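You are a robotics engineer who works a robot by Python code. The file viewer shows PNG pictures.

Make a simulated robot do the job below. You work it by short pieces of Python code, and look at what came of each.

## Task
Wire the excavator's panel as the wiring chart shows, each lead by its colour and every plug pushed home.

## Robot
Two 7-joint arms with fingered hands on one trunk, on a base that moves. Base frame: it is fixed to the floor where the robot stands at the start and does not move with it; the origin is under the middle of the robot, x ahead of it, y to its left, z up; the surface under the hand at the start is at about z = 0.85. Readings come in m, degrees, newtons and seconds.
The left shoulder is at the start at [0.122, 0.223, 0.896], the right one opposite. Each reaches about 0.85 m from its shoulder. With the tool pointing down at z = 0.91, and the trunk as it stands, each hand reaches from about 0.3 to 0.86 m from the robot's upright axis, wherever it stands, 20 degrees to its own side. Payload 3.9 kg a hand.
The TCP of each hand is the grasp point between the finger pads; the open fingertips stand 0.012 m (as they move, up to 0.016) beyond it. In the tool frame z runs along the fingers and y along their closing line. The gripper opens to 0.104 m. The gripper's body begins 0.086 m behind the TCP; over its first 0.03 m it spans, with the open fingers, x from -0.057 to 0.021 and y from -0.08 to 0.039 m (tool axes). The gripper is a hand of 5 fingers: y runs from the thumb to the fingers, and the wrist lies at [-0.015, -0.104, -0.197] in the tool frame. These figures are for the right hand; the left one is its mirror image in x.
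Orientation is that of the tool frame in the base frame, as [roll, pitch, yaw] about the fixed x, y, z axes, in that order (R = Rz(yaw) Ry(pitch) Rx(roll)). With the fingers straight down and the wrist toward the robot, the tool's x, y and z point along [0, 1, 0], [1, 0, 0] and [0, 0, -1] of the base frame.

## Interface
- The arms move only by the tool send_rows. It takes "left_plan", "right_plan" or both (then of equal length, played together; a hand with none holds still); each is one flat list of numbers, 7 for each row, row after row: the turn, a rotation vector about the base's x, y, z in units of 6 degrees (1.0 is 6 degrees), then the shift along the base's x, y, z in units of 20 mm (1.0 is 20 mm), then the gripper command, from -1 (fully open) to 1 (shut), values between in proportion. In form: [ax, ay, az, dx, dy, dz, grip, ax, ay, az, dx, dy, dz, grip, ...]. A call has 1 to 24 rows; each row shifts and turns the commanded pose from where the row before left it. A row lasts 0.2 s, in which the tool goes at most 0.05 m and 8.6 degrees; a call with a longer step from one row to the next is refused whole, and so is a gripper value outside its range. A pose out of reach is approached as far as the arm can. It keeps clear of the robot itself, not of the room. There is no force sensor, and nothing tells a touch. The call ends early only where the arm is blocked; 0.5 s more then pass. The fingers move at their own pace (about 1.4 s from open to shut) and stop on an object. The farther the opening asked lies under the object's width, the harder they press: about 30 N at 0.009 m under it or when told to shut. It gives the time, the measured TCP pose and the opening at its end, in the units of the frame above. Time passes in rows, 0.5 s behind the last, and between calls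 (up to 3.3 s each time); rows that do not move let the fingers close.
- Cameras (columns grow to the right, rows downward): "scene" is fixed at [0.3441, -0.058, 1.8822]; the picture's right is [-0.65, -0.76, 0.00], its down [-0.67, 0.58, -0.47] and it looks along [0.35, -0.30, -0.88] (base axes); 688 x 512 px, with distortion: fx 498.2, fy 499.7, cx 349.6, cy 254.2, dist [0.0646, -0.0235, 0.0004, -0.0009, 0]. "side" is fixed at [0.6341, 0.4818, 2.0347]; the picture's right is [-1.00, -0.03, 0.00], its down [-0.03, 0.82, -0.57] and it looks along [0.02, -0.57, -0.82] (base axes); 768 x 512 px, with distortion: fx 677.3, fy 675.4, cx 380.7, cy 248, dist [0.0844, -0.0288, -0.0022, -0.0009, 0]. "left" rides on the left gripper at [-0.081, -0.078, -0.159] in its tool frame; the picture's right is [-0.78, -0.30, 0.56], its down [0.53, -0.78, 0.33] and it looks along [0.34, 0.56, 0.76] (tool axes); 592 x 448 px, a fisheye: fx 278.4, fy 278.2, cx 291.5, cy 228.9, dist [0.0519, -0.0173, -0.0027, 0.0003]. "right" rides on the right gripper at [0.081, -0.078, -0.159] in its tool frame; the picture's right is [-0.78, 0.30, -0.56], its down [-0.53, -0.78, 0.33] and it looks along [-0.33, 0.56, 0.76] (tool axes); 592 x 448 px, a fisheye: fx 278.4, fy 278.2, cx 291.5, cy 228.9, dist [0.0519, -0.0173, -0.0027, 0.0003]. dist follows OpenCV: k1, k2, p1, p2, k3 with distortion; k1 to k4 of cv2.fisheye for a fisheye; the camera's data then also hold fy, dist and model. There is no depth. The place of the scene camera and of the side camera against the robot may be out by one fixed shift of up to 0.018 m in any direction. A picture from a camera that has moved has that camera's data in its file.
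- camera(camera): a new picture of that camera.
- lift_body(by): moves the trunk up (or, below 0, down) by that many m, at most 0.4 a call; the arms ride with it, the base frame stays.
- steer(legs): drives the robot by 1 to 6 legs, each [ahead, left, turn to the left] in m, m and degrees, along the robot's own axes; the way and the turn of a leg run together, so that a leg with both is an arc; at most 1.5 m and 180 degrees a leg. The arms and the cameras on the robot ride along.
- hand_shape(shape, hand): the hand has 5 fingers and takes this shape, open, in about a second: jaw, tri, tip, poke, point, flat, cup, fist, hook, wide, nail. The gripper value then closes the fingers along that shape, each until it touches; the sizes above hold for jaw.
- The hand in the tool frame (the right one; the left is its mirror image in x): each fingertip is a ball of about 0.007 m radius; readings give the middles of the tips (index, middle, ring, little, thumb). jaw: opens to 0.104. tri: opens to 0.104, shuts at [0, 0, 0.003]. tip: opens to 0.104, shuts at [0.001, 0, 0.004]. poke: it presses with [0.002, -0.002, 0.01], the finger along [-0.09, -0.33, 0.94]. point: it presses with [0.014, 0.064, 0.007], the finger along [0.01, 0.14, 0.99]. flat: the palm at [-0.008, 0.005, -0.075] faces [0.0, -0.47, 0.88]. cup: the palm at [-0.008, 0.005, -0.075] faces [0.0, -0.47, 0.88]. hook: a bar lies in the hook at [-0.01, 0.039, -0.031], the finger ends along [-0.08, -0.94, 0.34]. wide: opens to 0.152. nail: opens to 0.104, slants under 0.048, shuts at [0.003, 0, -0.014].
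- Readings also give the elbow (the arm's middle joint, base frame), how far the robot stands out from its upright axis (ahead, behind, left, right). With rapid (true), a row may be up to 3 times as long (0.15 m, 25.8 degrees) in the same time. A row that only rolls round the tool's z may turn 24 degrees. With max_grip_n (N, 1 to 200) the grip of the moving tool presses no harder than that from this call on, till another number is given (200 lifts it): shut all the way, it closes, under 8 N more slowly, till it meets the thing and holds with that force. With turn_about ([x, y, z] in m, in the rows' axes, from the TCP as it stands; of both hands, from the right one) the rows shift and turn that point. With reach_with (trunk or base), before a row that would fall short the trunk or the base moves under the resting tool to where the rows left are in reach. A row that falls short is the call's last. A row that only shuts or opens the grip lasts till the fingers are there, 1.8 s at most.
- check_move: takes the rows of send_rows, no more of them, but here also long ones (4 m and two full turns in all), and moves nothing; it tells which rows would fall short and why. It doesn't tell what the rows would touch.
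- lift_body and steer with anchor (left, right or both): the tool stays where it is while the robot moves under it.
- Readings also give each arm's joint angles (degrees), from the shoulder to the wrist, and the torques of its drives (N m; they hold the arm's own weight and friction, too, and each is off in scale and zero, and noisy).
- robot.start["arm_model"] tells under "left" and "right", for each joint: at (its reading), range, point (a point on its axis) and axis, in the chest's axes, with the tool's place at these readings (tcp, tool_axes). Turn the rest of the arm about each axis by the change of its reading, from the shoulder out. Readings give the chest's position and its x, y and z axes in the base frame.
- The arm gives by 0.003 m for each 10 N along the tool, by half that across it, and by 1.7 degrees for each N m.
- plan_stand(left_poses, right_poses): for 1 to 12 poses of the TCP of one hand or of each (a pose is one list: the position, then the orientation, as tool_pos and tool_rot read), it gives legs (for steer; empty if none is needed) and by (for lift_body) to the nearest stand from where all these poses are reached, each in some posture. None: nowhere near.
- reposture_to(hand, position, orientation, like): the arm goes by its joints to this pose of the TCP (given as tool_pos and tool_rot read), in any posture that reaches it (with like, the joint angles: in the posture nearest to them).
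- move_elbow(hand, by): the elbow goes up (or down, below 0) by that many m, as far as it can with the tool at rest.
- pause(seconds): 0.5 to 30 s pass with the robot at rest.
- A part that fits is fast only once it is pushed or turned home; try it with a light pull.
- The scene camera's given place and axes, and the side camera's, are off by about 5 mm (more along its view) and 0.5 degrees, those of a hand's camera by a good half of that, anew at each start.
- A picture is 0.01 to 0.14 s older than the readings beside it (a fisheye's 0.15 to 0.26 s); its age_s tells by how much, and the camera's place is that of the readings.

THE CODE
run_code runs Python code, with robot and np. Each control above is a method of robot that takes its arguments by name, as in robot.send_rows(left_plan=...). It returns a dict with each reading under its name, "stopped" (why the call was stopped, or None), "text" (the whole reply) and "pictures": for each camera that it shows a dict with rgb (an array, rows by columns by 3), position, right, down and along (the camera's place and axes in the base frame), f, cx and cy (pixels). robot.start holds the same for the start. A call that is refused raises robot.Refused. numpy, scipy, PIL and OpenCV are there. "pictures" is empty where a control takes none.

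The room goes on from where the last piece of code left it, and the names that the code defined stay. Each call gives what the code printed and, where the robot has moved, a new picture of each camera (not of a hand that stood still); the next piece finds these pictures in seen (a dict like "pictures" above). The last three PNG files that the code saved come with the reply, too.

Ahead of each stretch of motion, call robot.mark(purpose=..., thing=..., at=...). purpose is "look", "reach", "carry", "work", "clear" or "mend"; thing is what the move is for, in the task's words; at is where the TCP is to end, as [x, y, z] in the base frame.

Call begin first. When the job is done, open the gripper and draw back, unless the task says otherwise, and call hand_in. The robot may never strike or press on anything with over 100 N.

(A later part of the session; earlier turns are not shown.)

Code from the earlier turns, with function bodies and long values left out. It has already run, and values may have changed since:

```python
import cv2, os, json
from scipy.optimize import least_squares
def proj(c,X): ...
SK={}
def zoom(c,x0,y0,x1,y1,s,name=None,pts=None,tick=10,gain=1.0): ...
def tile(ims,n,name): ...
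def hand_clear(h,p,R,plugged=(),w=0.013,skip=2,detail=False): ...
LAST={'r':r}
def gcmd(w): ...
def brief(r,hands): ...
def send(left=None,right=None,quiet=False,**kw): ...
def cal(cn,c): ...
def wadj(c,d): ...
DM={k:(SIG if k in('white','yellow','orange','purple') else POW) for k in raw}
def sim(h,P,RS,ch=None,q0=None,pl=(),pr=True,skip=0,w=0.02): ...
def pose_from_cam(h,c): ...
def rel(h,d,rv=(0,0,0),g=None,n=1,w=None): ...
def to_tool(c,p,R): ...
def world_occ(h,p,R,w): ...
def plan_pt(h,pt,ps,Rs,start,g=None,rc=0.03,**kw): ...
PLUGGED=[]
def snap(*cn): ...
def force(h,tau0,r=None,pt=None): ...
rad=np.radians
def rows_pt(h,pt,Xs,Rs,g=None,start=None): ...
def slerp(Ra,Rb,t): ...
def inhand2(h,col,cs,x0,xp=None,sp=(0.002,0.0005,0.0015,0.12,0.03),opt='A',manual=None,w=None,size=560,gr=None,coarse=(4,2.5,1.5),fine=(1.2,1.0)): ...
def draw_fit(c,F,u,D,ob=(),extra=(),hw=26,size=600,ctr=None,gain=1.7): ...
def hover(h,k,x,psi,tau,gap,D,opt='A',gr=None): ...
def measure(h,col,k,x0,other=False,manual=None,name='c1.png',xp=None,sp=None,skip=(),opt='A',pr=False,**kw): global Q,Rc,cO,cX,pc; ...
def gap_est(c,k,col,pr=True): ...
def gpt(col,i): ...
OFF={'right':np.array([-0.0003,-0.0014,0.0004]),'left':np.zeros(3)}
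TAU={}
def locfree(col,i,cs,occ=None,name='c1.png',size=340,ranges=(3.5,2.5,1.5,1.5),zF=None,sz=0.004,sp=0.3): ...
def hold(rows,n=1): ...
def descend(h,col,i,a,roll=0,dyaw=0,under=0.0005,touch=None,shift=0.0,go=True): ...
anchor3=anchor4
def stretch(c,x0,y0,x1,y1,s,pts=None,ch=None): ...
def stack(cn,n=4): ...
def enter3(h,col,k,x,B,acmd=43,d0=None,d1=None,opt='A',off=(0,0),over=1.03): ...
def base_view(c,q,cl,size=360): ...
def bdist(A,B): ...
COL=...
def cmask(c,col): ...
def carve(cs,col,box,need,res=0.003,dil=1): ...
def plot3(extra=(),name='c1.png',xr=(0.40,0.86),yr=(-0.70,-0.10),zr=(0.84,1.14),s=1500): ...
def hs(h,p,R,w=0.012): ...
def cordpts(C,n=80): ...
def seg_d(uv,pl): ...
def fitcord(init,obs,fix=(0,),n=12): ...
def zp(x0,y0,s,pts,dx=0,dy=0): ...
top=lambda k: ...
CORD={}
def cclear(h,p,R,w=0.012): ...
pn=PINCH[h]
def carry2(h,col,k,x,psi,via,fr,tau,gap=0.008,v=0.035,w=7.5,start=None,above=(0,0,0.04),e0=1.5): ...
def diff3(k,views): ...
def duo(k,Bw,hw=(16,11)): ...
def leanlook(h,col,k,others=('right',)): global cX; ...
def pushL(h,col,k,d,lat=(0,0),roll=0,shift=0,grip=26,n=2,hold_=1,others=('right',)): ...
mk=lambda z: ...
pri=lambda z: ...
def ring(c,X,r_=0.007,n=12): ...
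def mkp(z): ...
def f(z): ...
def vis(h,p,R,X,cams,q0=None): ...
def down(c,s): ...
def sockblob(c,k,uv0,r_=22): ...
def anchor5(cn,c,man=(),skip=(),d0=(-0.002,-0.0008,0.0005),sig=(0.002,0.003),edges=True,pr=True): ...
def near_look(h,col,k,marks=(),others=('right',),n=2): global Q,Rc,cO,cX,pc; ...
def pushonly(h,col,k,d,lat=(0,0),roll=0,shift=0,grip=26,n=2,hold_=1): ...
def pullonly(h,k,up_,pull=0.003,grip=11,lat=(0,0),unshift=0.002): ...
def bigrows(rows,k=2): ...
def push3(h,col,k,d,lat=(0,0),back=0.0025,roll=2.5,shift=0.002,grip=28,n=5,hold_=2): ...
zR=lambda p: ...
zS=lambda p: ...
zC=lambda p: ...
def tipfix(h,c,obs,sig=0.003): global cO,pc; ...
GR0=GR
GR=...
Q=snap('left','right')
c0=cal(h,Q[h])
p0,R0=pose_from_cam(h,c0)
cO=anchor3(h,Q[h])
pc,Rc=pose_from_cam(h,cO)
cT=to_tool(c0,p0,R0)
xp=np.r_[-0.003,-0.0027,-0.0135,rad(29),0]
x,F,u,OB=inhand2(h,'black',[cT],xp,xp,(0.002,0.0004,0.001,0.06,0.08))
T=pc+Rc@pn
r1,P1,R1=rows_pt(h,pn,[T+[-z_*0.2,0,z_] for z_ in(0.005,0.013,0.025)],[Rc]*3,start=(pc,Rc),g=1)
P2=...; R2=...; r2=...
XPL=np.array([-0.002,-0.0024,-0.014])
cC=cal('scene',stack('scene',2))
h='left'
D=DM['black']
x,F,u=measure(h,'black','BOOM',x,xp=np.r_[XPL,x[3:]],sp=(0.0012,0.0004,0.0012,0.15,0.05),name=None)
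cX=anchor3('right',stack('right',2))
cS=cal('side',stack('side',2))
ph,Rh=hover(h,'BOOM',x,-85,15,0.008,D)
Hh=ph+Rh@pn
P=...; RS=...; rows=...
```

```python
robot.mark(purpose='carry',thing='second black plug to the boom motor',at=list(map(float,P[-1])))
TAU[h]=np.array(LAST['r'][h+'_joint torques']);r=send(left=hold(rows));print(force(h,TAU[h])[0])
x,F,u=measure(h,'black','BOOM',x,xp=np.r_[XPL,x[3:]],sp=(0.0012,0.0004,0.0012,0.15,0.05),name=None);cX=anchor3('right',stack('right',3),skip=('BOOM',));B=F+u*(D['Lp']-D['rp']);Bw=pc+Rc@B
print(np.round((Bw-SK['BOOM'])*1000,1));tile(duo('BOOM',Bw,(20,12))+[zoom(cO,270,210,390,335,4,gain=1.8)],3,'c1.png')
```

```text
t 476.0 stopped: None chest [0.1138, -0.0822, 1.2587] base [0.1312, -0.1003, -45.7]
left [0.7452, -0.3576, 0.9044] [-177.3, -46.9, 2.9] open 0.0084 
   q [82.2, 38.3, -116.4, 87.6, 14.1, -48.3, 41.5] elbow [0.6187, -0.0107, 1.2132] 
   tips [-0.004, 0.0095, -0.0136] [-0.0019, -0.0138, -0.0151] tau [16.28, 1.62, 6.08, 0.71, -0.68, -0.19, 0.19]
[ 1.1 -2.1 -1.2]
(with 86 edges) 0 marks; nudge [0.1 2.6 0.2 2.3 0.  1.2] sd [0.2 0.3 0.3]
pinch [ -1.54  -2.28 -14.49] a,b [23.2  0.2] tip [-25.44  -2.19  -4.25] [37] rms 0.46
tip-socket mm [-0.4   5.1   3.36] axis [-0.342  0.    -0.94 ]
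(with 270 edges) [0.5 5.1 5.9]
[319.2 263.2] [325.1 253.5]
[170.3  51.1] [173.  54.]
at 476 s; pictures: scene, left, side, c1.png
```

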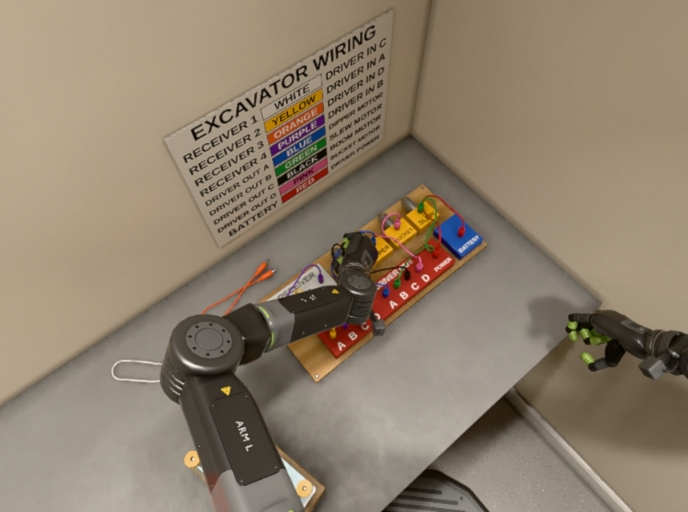

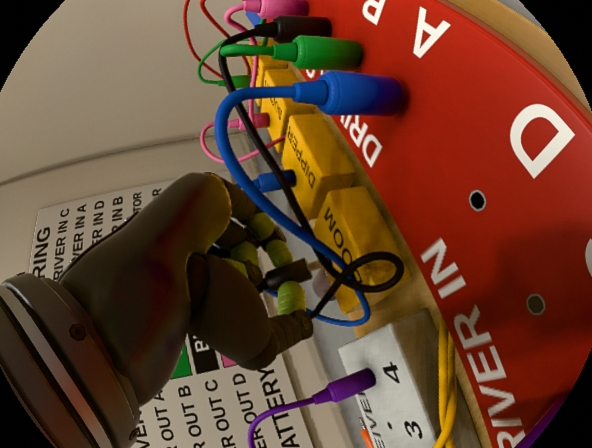

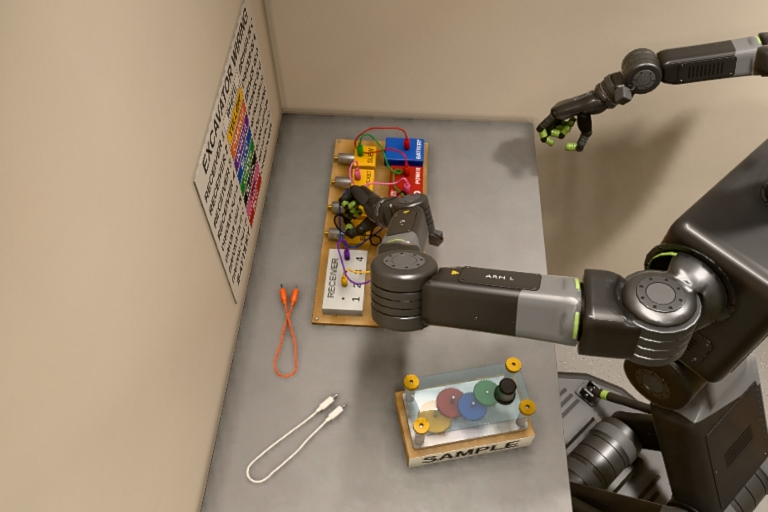

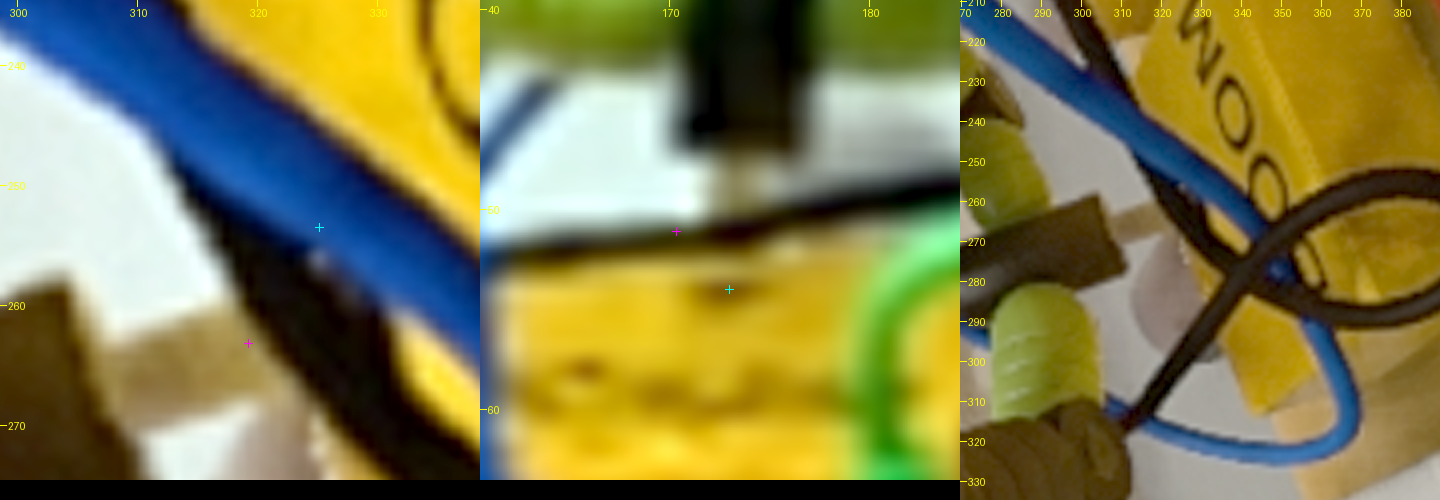

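```python
Q={h:stack(h,3)};c0=cal(h,Q[h]);uvs={'ID':sockblob(c0,'ID',(477,200)),'IC':sockblob(c0,'IC',(536,304))};print(uvs,[proj(c0,SK[k])[0] for k in uvs])
cO=anchor5(h,Q[h],[(SK[k],uv,0.5) for k,uv in uvs.items()],skip=('BOOM','ID','IC'),d0=(-0.002,-0.001,0.002));pc,Rc=pose_from_cam(h,cO)
cT=to_tool(cO,pc,Rc);x,F,u,OB=inhand2(h,'black',[cT],x,np.r_[XPL,x[3:]],(0.0012,0.0004,0.0012,0.1,0.05));B=F+u*(D['Lp']-D['rp']);Bw=pc+Rc@B
print('ball',np.round((Bw-SK['BOOM'])*1000,1),proj(cX,Bw),proj(cX,pc+Rc@F))
tile([draw_fit(cT,F,u,D,OB[0],[Rc.T@(SK['BOOM']-pc)],hw=28,size=480,gain=1.8),draw_fit(cX,pc+Rc@F,Rc@u,D,extra=[SK['BOOM']],hw=22,size=480,gain=1.2)],2,'c1.png');tile([base_view(cO,k,COL[k],400) for k in('OA','OB','R4','DIP')],4,'c2.png')
```

```text
{'ID': array([477.0106, 200.0798]), 'IC': array([535.3982, 303.9433])} [array([471.8128, 185.9634]), array([532.8912, 290.2236])]
124 edges ['sR3', 'lR4', 'tIC', 'tID', 'l0BOOM', 'l0DIP', 'l1DIP'] nudge [-2.1 -3.6  1.   0.1 -2.6 -1. ] sd [0.1 0.1 0.2 0.7 1.5 0.8] manual res [[0.1, 0.2], [-0.3, 0.3]]
pinch [ -1.25  -2.09 -14.15] a,b [24.3  0.8] tip [-24.94  -1.74  -3.45] [37] rms 0.53
ball [-0.7 -1.9  7. ] [[173.7068  50.8761]] [[173.8502  47.1207]]
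at 476 s; pictures: c1.png, c2.png
```

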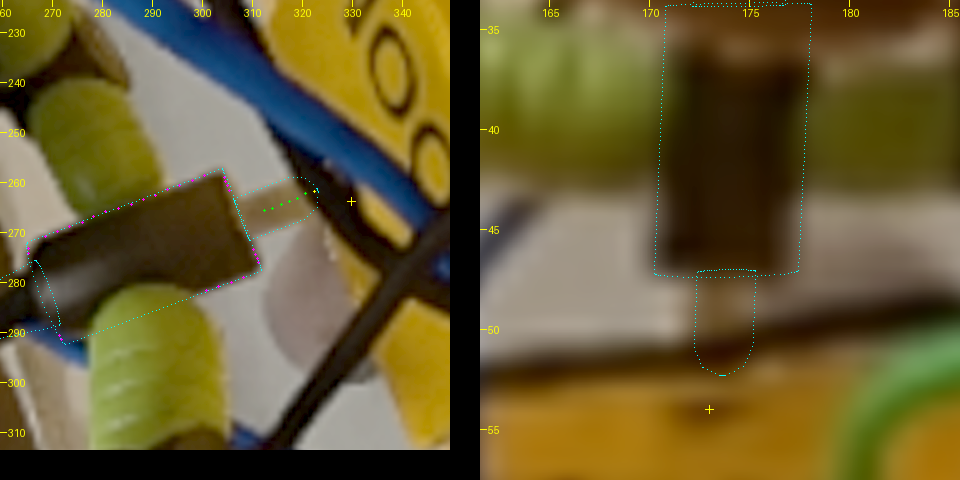

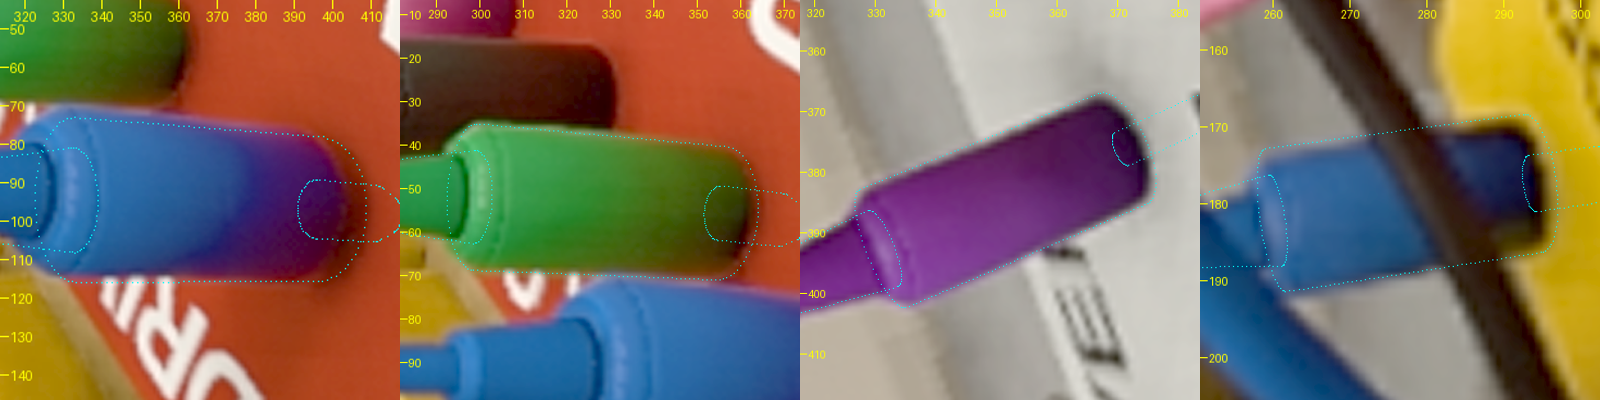

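```python
pc=pc+np.array([-0.0006,0.0003,0.0001])
enter3(h,'black','BOOM',x,B,acmd=43,over=1.08)
near_look(h,'black','BOOM',('ID','IC'))
x2,F,u,OB=inhand2(h,'black',[to_tool(cO,pc,Rc)],np.r_[x[:3],rad(42),0],np.r_[x[:3],rad(42),0],(0.001,0.0005,0.001,0.3,0.05));print(np.round((pc+Rc@F-SK['BOOM'])*1000,1),Rc@u)
```

```text
force [ 3.5 -2.7  2.2] opening 0.0072
90 edges ['sR3', 'lR4'] nudge [-2.4 -0.7  2.8 -4.3  8.2 -2.2] sd [0.2 0.2 0.4 0.9 2.1 1.4] manual res [[-0.4, -4.8], [-0.1, 0.5]]
pinch-socket [ 0.1  1.2 21.1]
edges at [(np.float64(9.9), 112), (np.float64(5.4), 76), (np.float64(-4.6), 33)]
(with 263 edges) pinch [ -1.23  -1.73 -14.87] a,b [30.6 -0.9] tip [-23.6   -2.15  -1.63] [29] rms 0.56
[-3.6  0.6  6.7] [-0.2249  0.0037 -0.9744]
at 478 s; pictures: scene, left, side, c1.png
```

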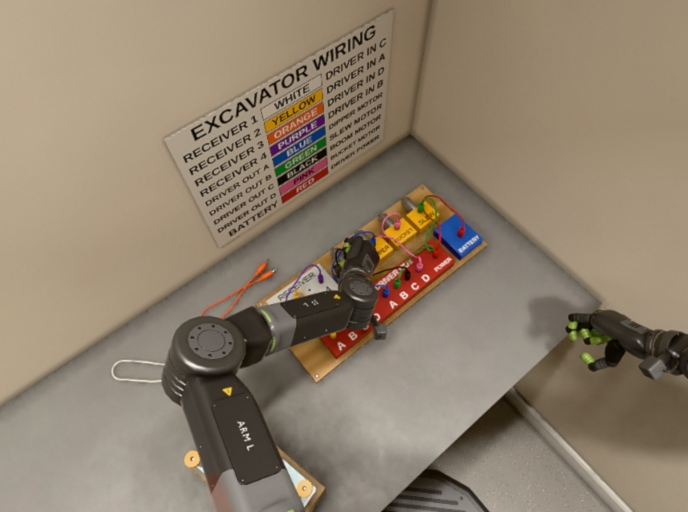

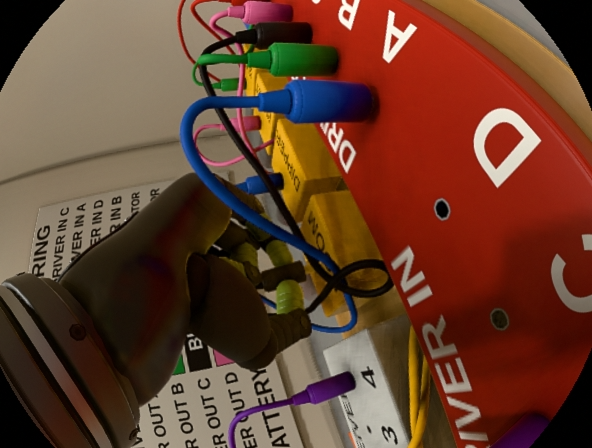

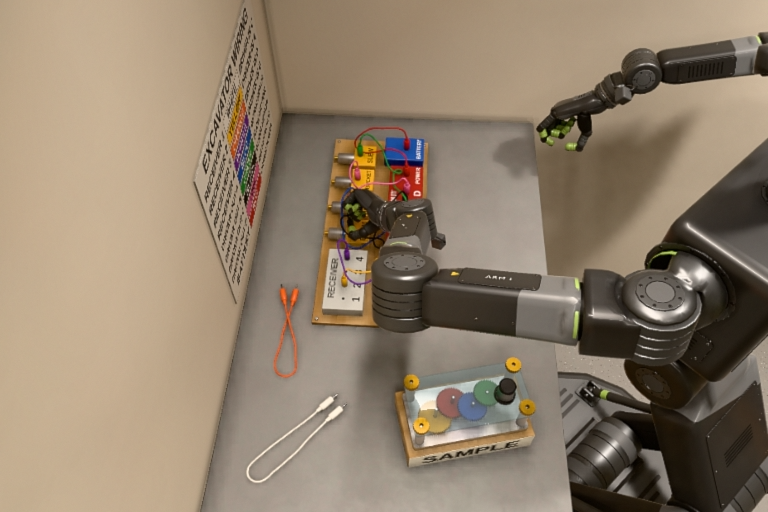

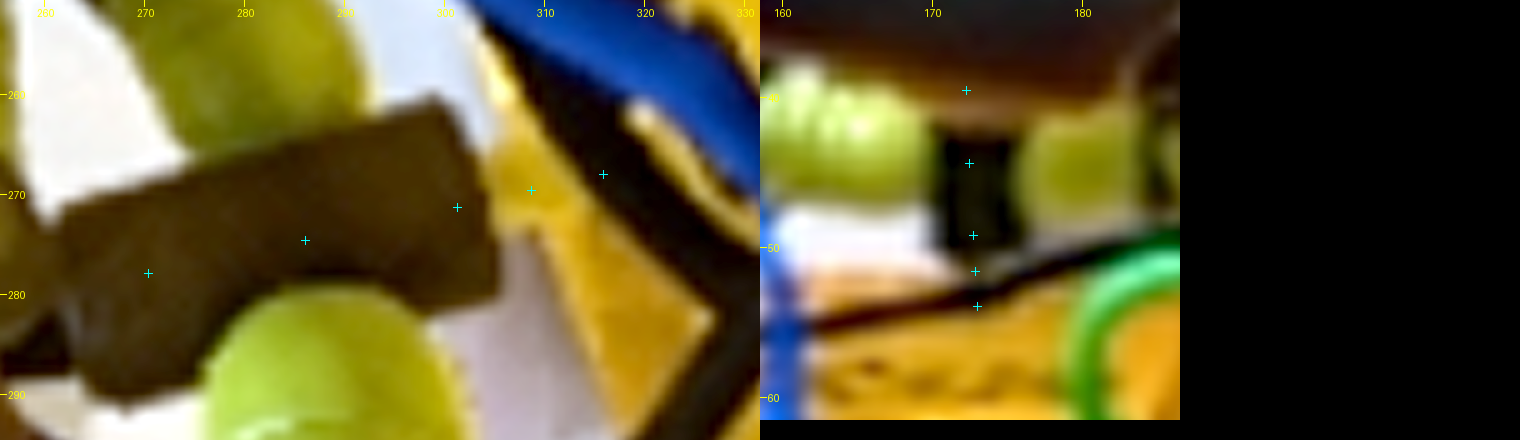

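```python
def sockblob2(c,k,uv0):
    uv=np.array(uv0,float)
    for _ in range(2): uv=sockblob(c,k,np.round(uv),20)
    return uv
def near_look(h,col,k,marks=(),others=('right',),n=2,seeds=None):
    global Q,cO,cX,pc,Rc
    Q={h:stack(h,n)};c0=wadj(cal(h,Q[h]),cO['nudge']);man=[]
    for m in marks:
        uv=proj(c0,SK[m])[0] if not seeds else np.array(seeds[m]);x_,y_=np.round(uv).astype(int)
        a=cv2.GaussianBlur(c0['rgb'].astype(np.float32),(0,0),2.5)[y_-16:y_+17,x_-16:x_+17];ch=a/(a.sum(2,keepdims=True)+10);w=np.linalg.norm(ch-np.median(ch.reshape(-1,3),0),axis=2);j,i=np.unravel_index(w.argmax(),w.shape)
        man.append((SK[m],sockblob2(c0,m,(x_-16+i,y_-16+j)),0.6))
    cO=anchor5(h,Q[h],man,skip=(k,)+tuple(marks),d0=(-0.002,-0.001,0.001));pc,Rc=pose_from_cam(h,cO);e=pc+Rc@np.array([-0.0028,-0.0024,-0.0136])-SK[k];Y=Rc[:,1]*[1,1,0];Y/=np.linalg.norm(Y)
    print('pinch-socket',np.round(e*1000,1),'back %.1f thumb %.1f'%(1000*e@[Y[1],-Y[0],0],-1000*e@Y));g=gap_est(cO,k,col)
    m=np.round(proj(cO,SK[k]+[0,0,0.015])[0]).astype(int);ims=[stretch(cO,m[0]-38,m[1]-22,m[0]+38,m[1]+22,10,pts=list(proj(cO,[SK[k]+[0,0,z] for z in(0,.005,.01,.02,.03)])))]
    for o in others:
        cX=anchor3(o,stack(o,3),3.5,skip=(k,));m=np.round(proj(cX,SK[k]+[0,0,0.012])[0]).astype(int);w_=14 if o=='right' else 11
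        ims.append(stretch(cX,m[0]-w_,m[1]-w_,m[0]+w_,m[1]+w_,220//w_,pts=list(proj(cX,[SK[k]+[0,0,z] for z in(0,.005,.01,.02,.03)]))))
    tile(ims,2,'c1.png');return g,e
near_look(h,'black','BOOM',('ID','IC'),seeds={'ID':(442,209),'IC':(499,319)},n=3)
x2,F,u,OB=inhand2(h,'black',[to_tool(cO,pc,Rc)],x2,np.r_[x[:3],rad(38),0],(0.001,0.0005,0.001,0.3,0.05));print(np.round((pc+Rc@F-SK['BOOM'])*1000,1),Rc@u,'ball',np.round((pc+Rc@(F+u*0.00725)-SK['BOOM'])*1000,1))
tile([draw_fit(to_tool(cO,pc,Rc),F,u,D,OB[0],[Rc.T@(SK['BOOM']-pc)],hw=24,size=560,gain=1.8),draw_fit(cX,pc+Rc@F,Rc@u,D,extra=[SK['BOOM']],hw=22,size=560,gain=1.2)],2,'c2.png')
```

```text
110 edges ['sR3', 'lR4', 'lID', 'tID', 'lOA', 'l0DIP'] nudge [-1.1 -0.9 -0.   7.1 -1.6 -3.4] sd [0.1 0.1 0.2 0.7 1.  0.9] manual res [[0.1, 0.4], [-0.4, 0.0]]
pinch-socket [ 1.4  1.2 18.3] back -1.5 thumb 1.1
edges at [(np.float64(8.3), 102), (np.float64(4.2), 85), (np.float64(-5.2), 33)]
(with 263 edges) pinch [ -1.34  -1.67 -14.63] a,b [28.5 -2.1] tip [-24.17  -2.63  -2.23] [29] rms 0.60
[-2.3  1.   4.6] [-0.2528  0.0326 -0.967 ] ball [-4.2  1.2 -2.4]
at 478 s; pictures: c1.png, c2.png
```

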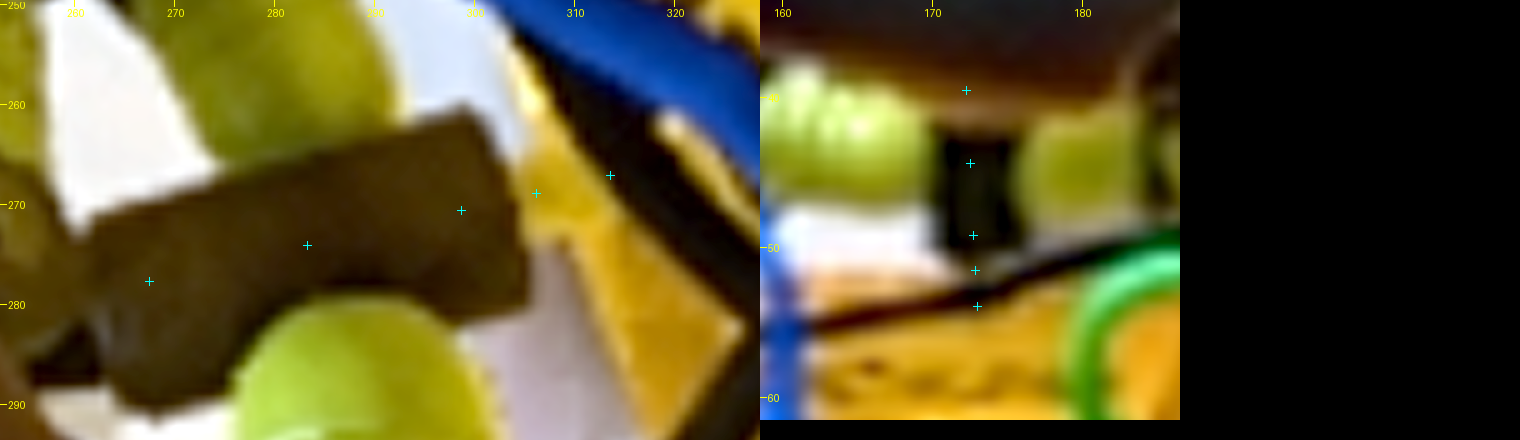

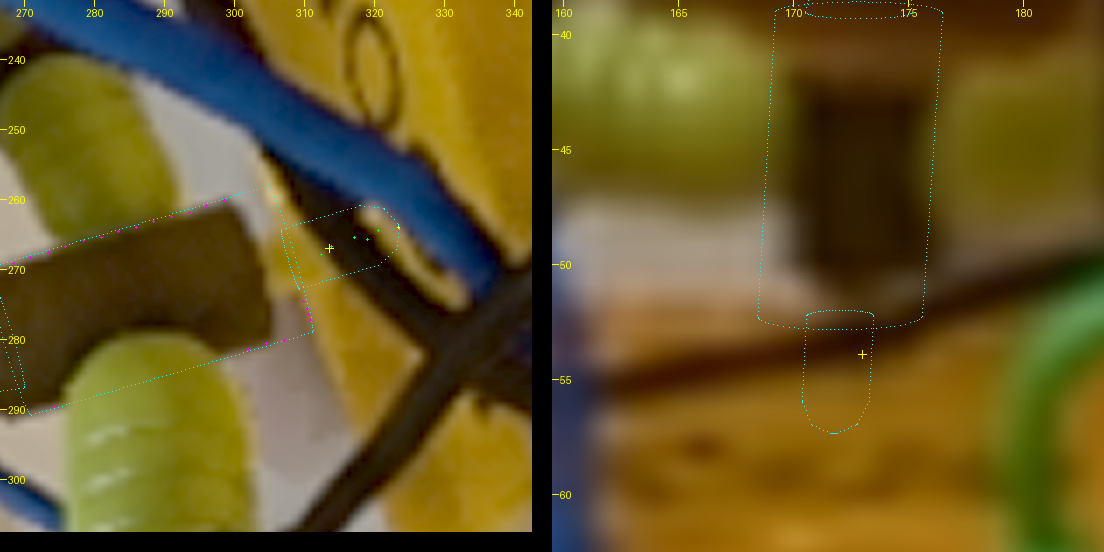

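```python
tp=pc+(np.array(LAST['r']['left_fingertips'])+OFF[h])@Rc.T;print(np.round((tp[[0,4]]-SK['BOOM'])*1000,1),LAST['r']['left_fingertips'][0],LAST['r']['left_fingertips'][4])
print(hand_clear(h,pc+[0,0,-0.011],Rc,PLUGGED,0.012,0,True),hand_clear(h,pc+[0,0,-0.011],Rc,PLUGGED,0.012,2,True))
zoom(cO,250,230,330,330,8,gain=1.6,pts=ring(cO,tp[0])+ring(cO,tp[4],0.0082)).save('c1.png')
```

```text
[[  2.8 -10.3  17.6]
 [ -0.3  12.2  21.1]] [-0.003, 0.0099, -0.0133] [-0.0016, -0.0128, -0.0163]
{'board': (24.4, 0), 'blocks': (0.4, 0), 'plugs': (12.9, 3)} {'board': (28.4, 2), 'blocks': (4.4, 2), 'plugs': (12.9, 3)}
at 478 s; pictures: c1.png
```

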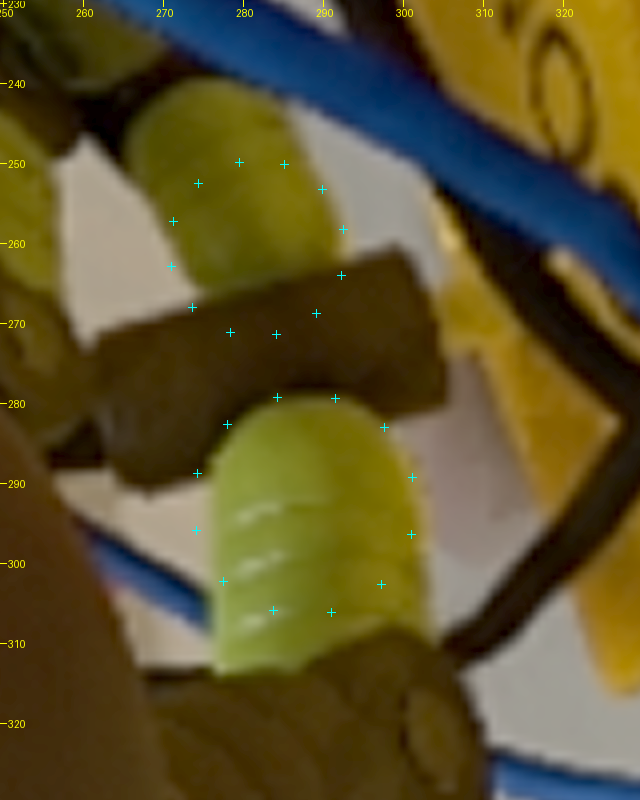

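```python
push3(h,'black','BOOM',0.0008,(-0.0032,-0.0006),back=0,roll=1.0,shift=0,grip=28,n=2,hold_=1)
near_look(h,'black','BOOM',('ID','IC'))
tp=pc+(np.array(LAST['r']['left_fingertips'])+OFF[h])@Rc.T;print(np.round((tp[[0,4]]-SK['BOOM'])*1000,1))
```

```text
force [ 4.  -0.8  4.7] opening 0.0057 tips [-0.003, 0.0099, -0.0133] [-0.0017, -0.0121, -0.0157] None moved [-2.1 -2.  -0.4]
98 edges ['sR3', 'lR4', 'lID', 'tID', 'lOA', 'l0BOOM'] nudge [-1.7  0.5 -1.2  0.1  1.1 -0. ] sd [0.1 0.1 0.2 0.7 1.  0.9] manual res [[0.2, 0.3], [-0.2, 0.0]]
pinch-socket [-1.1  1.  18.1] back 1.1 thumb 1.1
edges at [(np.float64(7.7), 107), (np.float64(6.0), 61), (np.float64(-3.6), 56)]
(with 270 edges) [[  0.3 -10.5  17.5]
 [ -2.5  11.3  20.1]]
at 479 s; pictures: scene, side, c1.png
```

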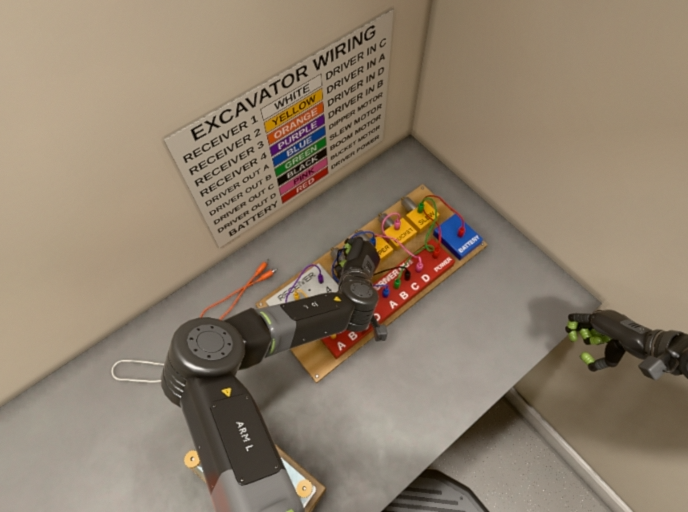

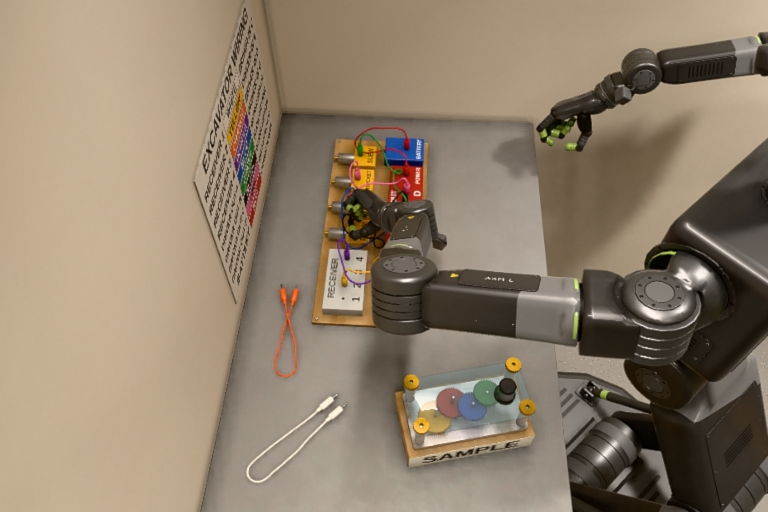

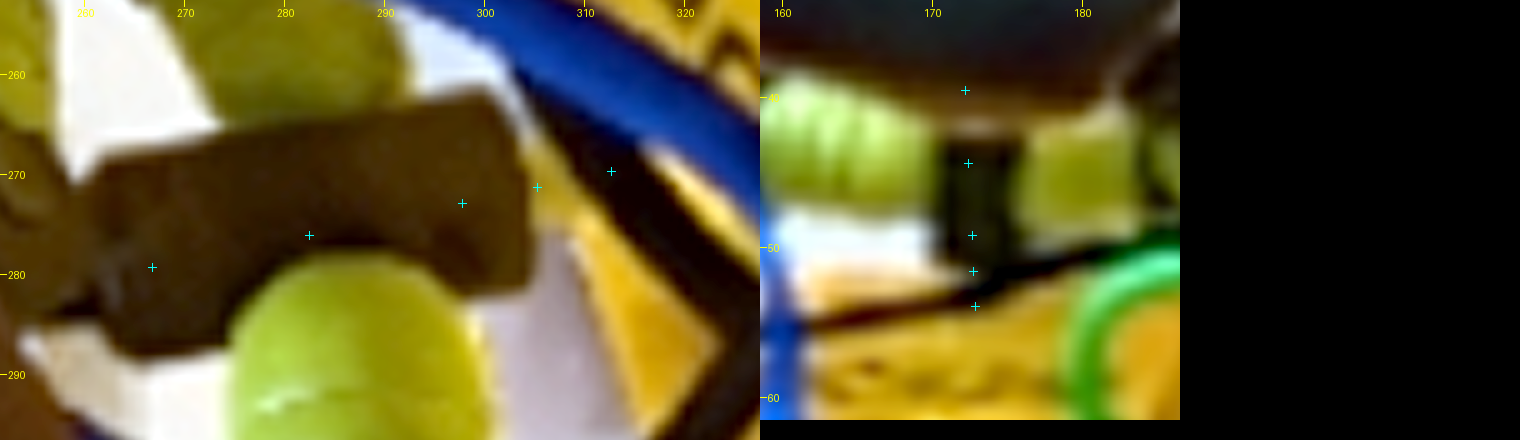

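```python
zoom(cO,180,10,420,360,3,gain=1.6).save('c1.png');zoom(cX,120,25,215,80,11,gain=1.3).save('c2.png');cS=cal('side',stack('side',3));zoom(cS,325,195,405,265,10,gain=1.5).save('c3.png')
```

```text
at 479 s; pictures: c1.png, c2.png, c3.png
```

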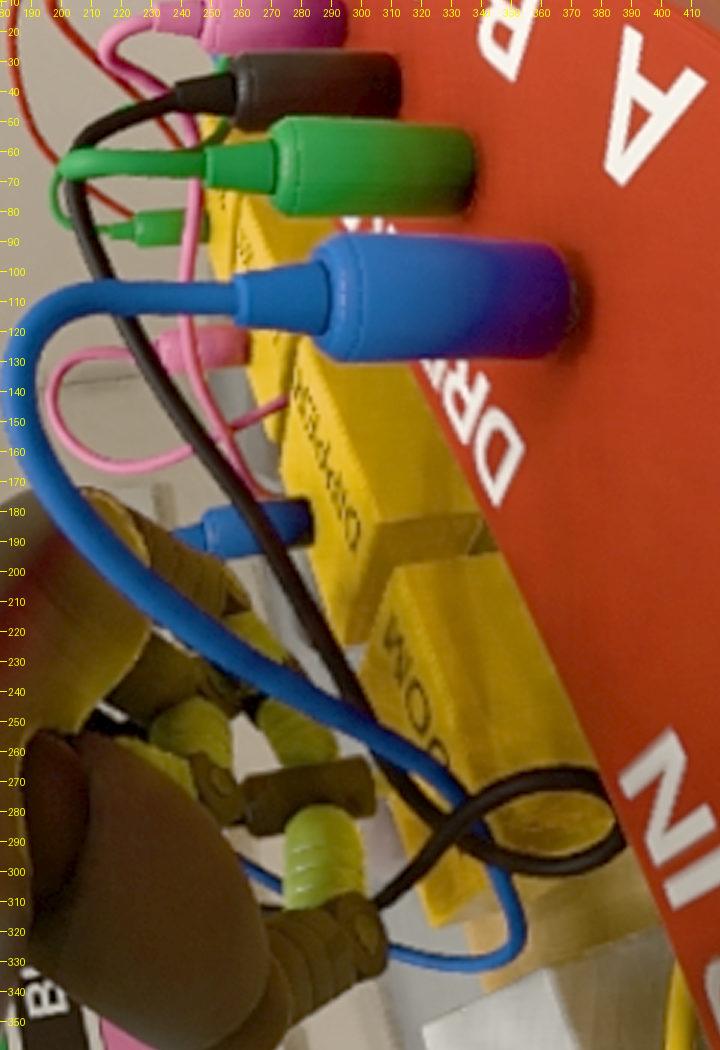

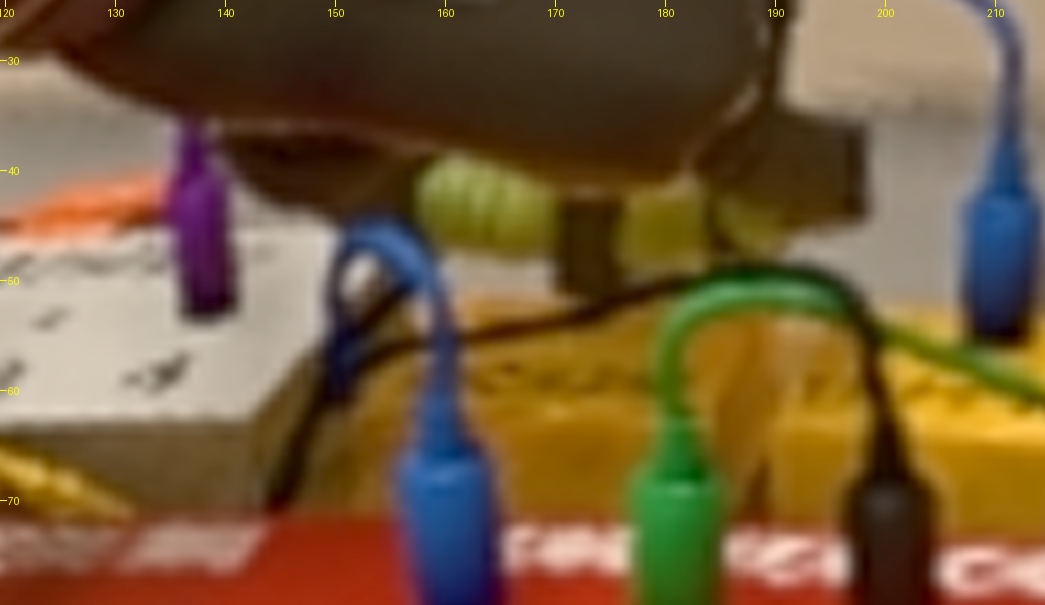

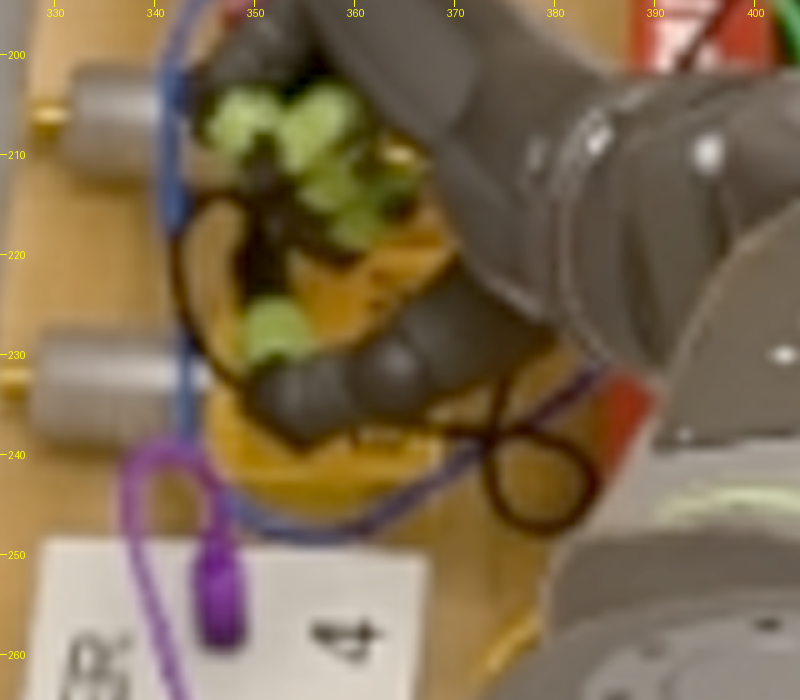

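```python
push3(h,'black','BOOM',0.0168,lat=(0,0.0004),back=0.0022,roll=1.8,shift=0.002,grip=29,n=5,hold_=2)
near_look(h,'black','BOOM',('ID','IC'))
tp=pc+(np.array(LAST['r']['left_fingertips'])+OFF[h])@Rc.T;print(np.round((tp[[0,4]]-SK['BOOM'])*1000,1))
```

```text
force [ 5.8 -3.  17.5] opening 0.0056 tips [-0.0028, 0.0103, -0.012] [0.0004, -0.0103, -0.0156] None moved [-2.6  2.6 -8.4]
75 edges ['lR4', 'tIC', 'lID', 'tID', 'lOA', 'tOA', 'l0BOOM'] nudge [-2.4 -0.4  0.1  1.8  1.3  1.4] sd [0.1 0.2 0.1 0.8 0.9 1.3] manual res [[-0.1, 0.4], [-0.7, -0.1]]
pinch-socket [-3.3  1.8 10.1] back 3.1 thumb 2.1
edges at [(np.float64(-0.1), 87), (np.float64(8.8), 40), (np.float64(-3.6), 39)]
[[ -0.7 -10.1   9.4]
 [ -3.   10.6  13.2]]
at 480 s; pictures: scene, left, side, c1.png
```

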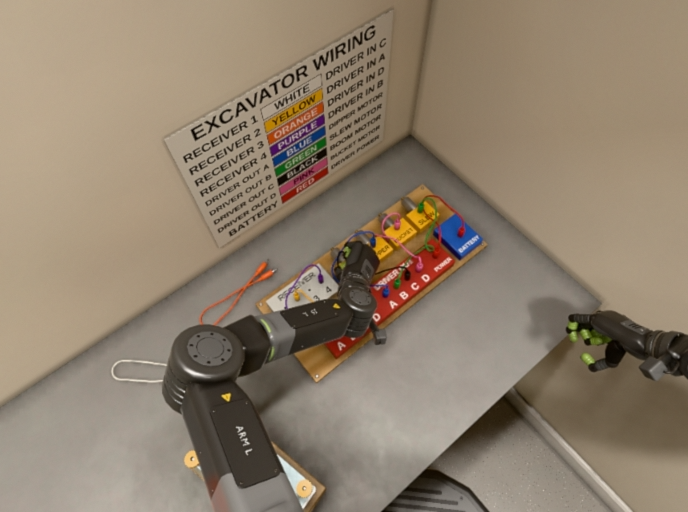

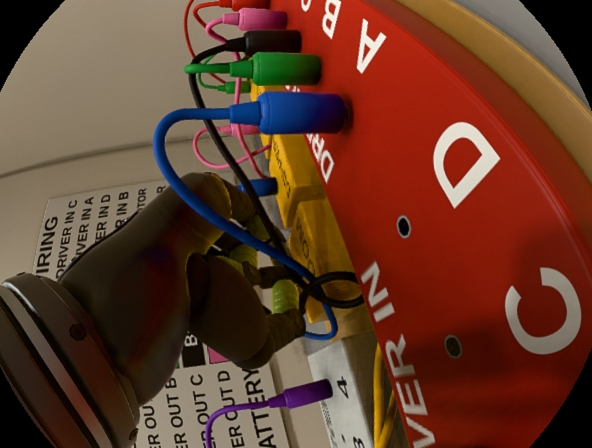

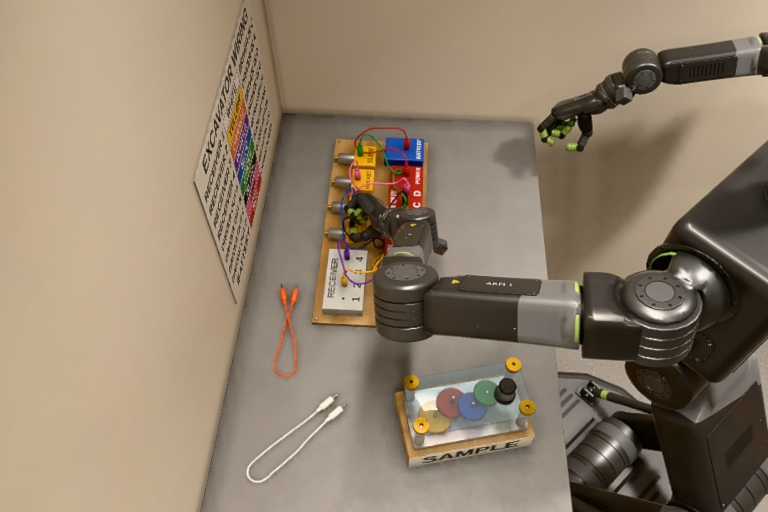

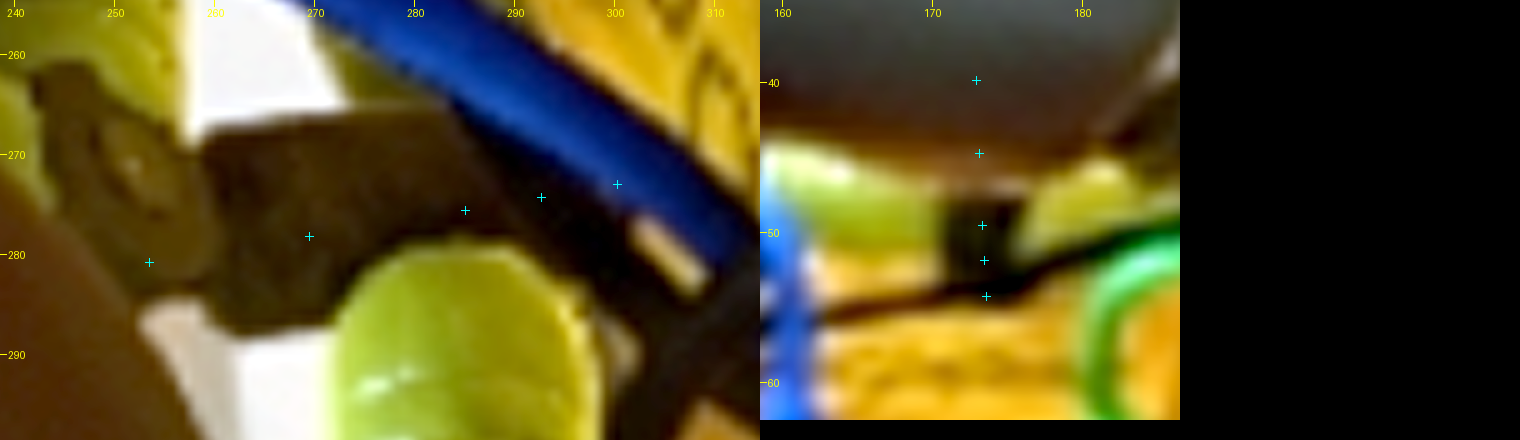

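```python
PLUGGED.append('BOOM')
pullonly(h,'BOOM',0.0115,lat=(0.0022,0.0))
near_look(h,'black','BOOM',('ID','IC'),others=())
g=gcmd(0.019)
rows=np.r_[rel(h,[0,0,0],g=g),rel(h,[-0.011,0,0.005],g=g),rel(h,[-0.009,-0.004,0.018],g=g),rel(h,[-0.006,-0.004,0.028],g=g),rel(h,[-0.012,0.0,0.028],g=g),rel(h,[-0.014,0.003,0.012],g=g)]
robot.mark(purpose='clear',thing='black plug in the boom motor',at=list(map(float,pc+rows[:,3:6].sum(0)*0.02)))
r=send(left=rows)
Q=snap(h,'right');cS=cal('side',stack('side',2));zoom(cS,320,160,430,270,7,gain=1.4).save('c3.png');zoom(Q['right'],80,0,260,100,6,gain=1.3).save('c2.png')
```

```text
pull [ 4.4 -4.8 -5.2] [ 1.7 -0.8  2.9]
87 edges ['lR4', 'lID', 'tID', 'lOA', 'l0BOOM'] nudge [-2.  -0.6  0.3  2.   2.1 -0.7] sd [0.1 0.2 0.1 0.8 1.  1.2] manual res [[0.1, 0.5], [-0.3, -0.0]]
pinch-socket [-3.4  1.5 11.9] back 3.2 thumb 1.8
edges at [(np.float64(-2.7), 53), (np.float64(-4.6), 44), (np.float64(6.7), 39)]
t 483.5 stopped: None chest [0.1106, -0.0804, 1.2593] base [0.1312, -0.1003, -45.7]
left [0.6805, -0.3608, 0.9821] [176.9, -46.7, 7.2] open 0.0209 
   q [88.6, 41.3, -113.2, 105.7, 16.7, -62.0, 42.2] elbow [0.6227, 0.0012, 1.2466] 
   tips [-0.002, 0.0171, -0.0143] [-0.0015, -0.0179, -0.0149] tau [14.95, 0.42, 6.44, 0.86, -0.7, -0.15, 0.12]
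at 483 s; pictures: scene, left, side, c1.png, c3.png, c2.png
```

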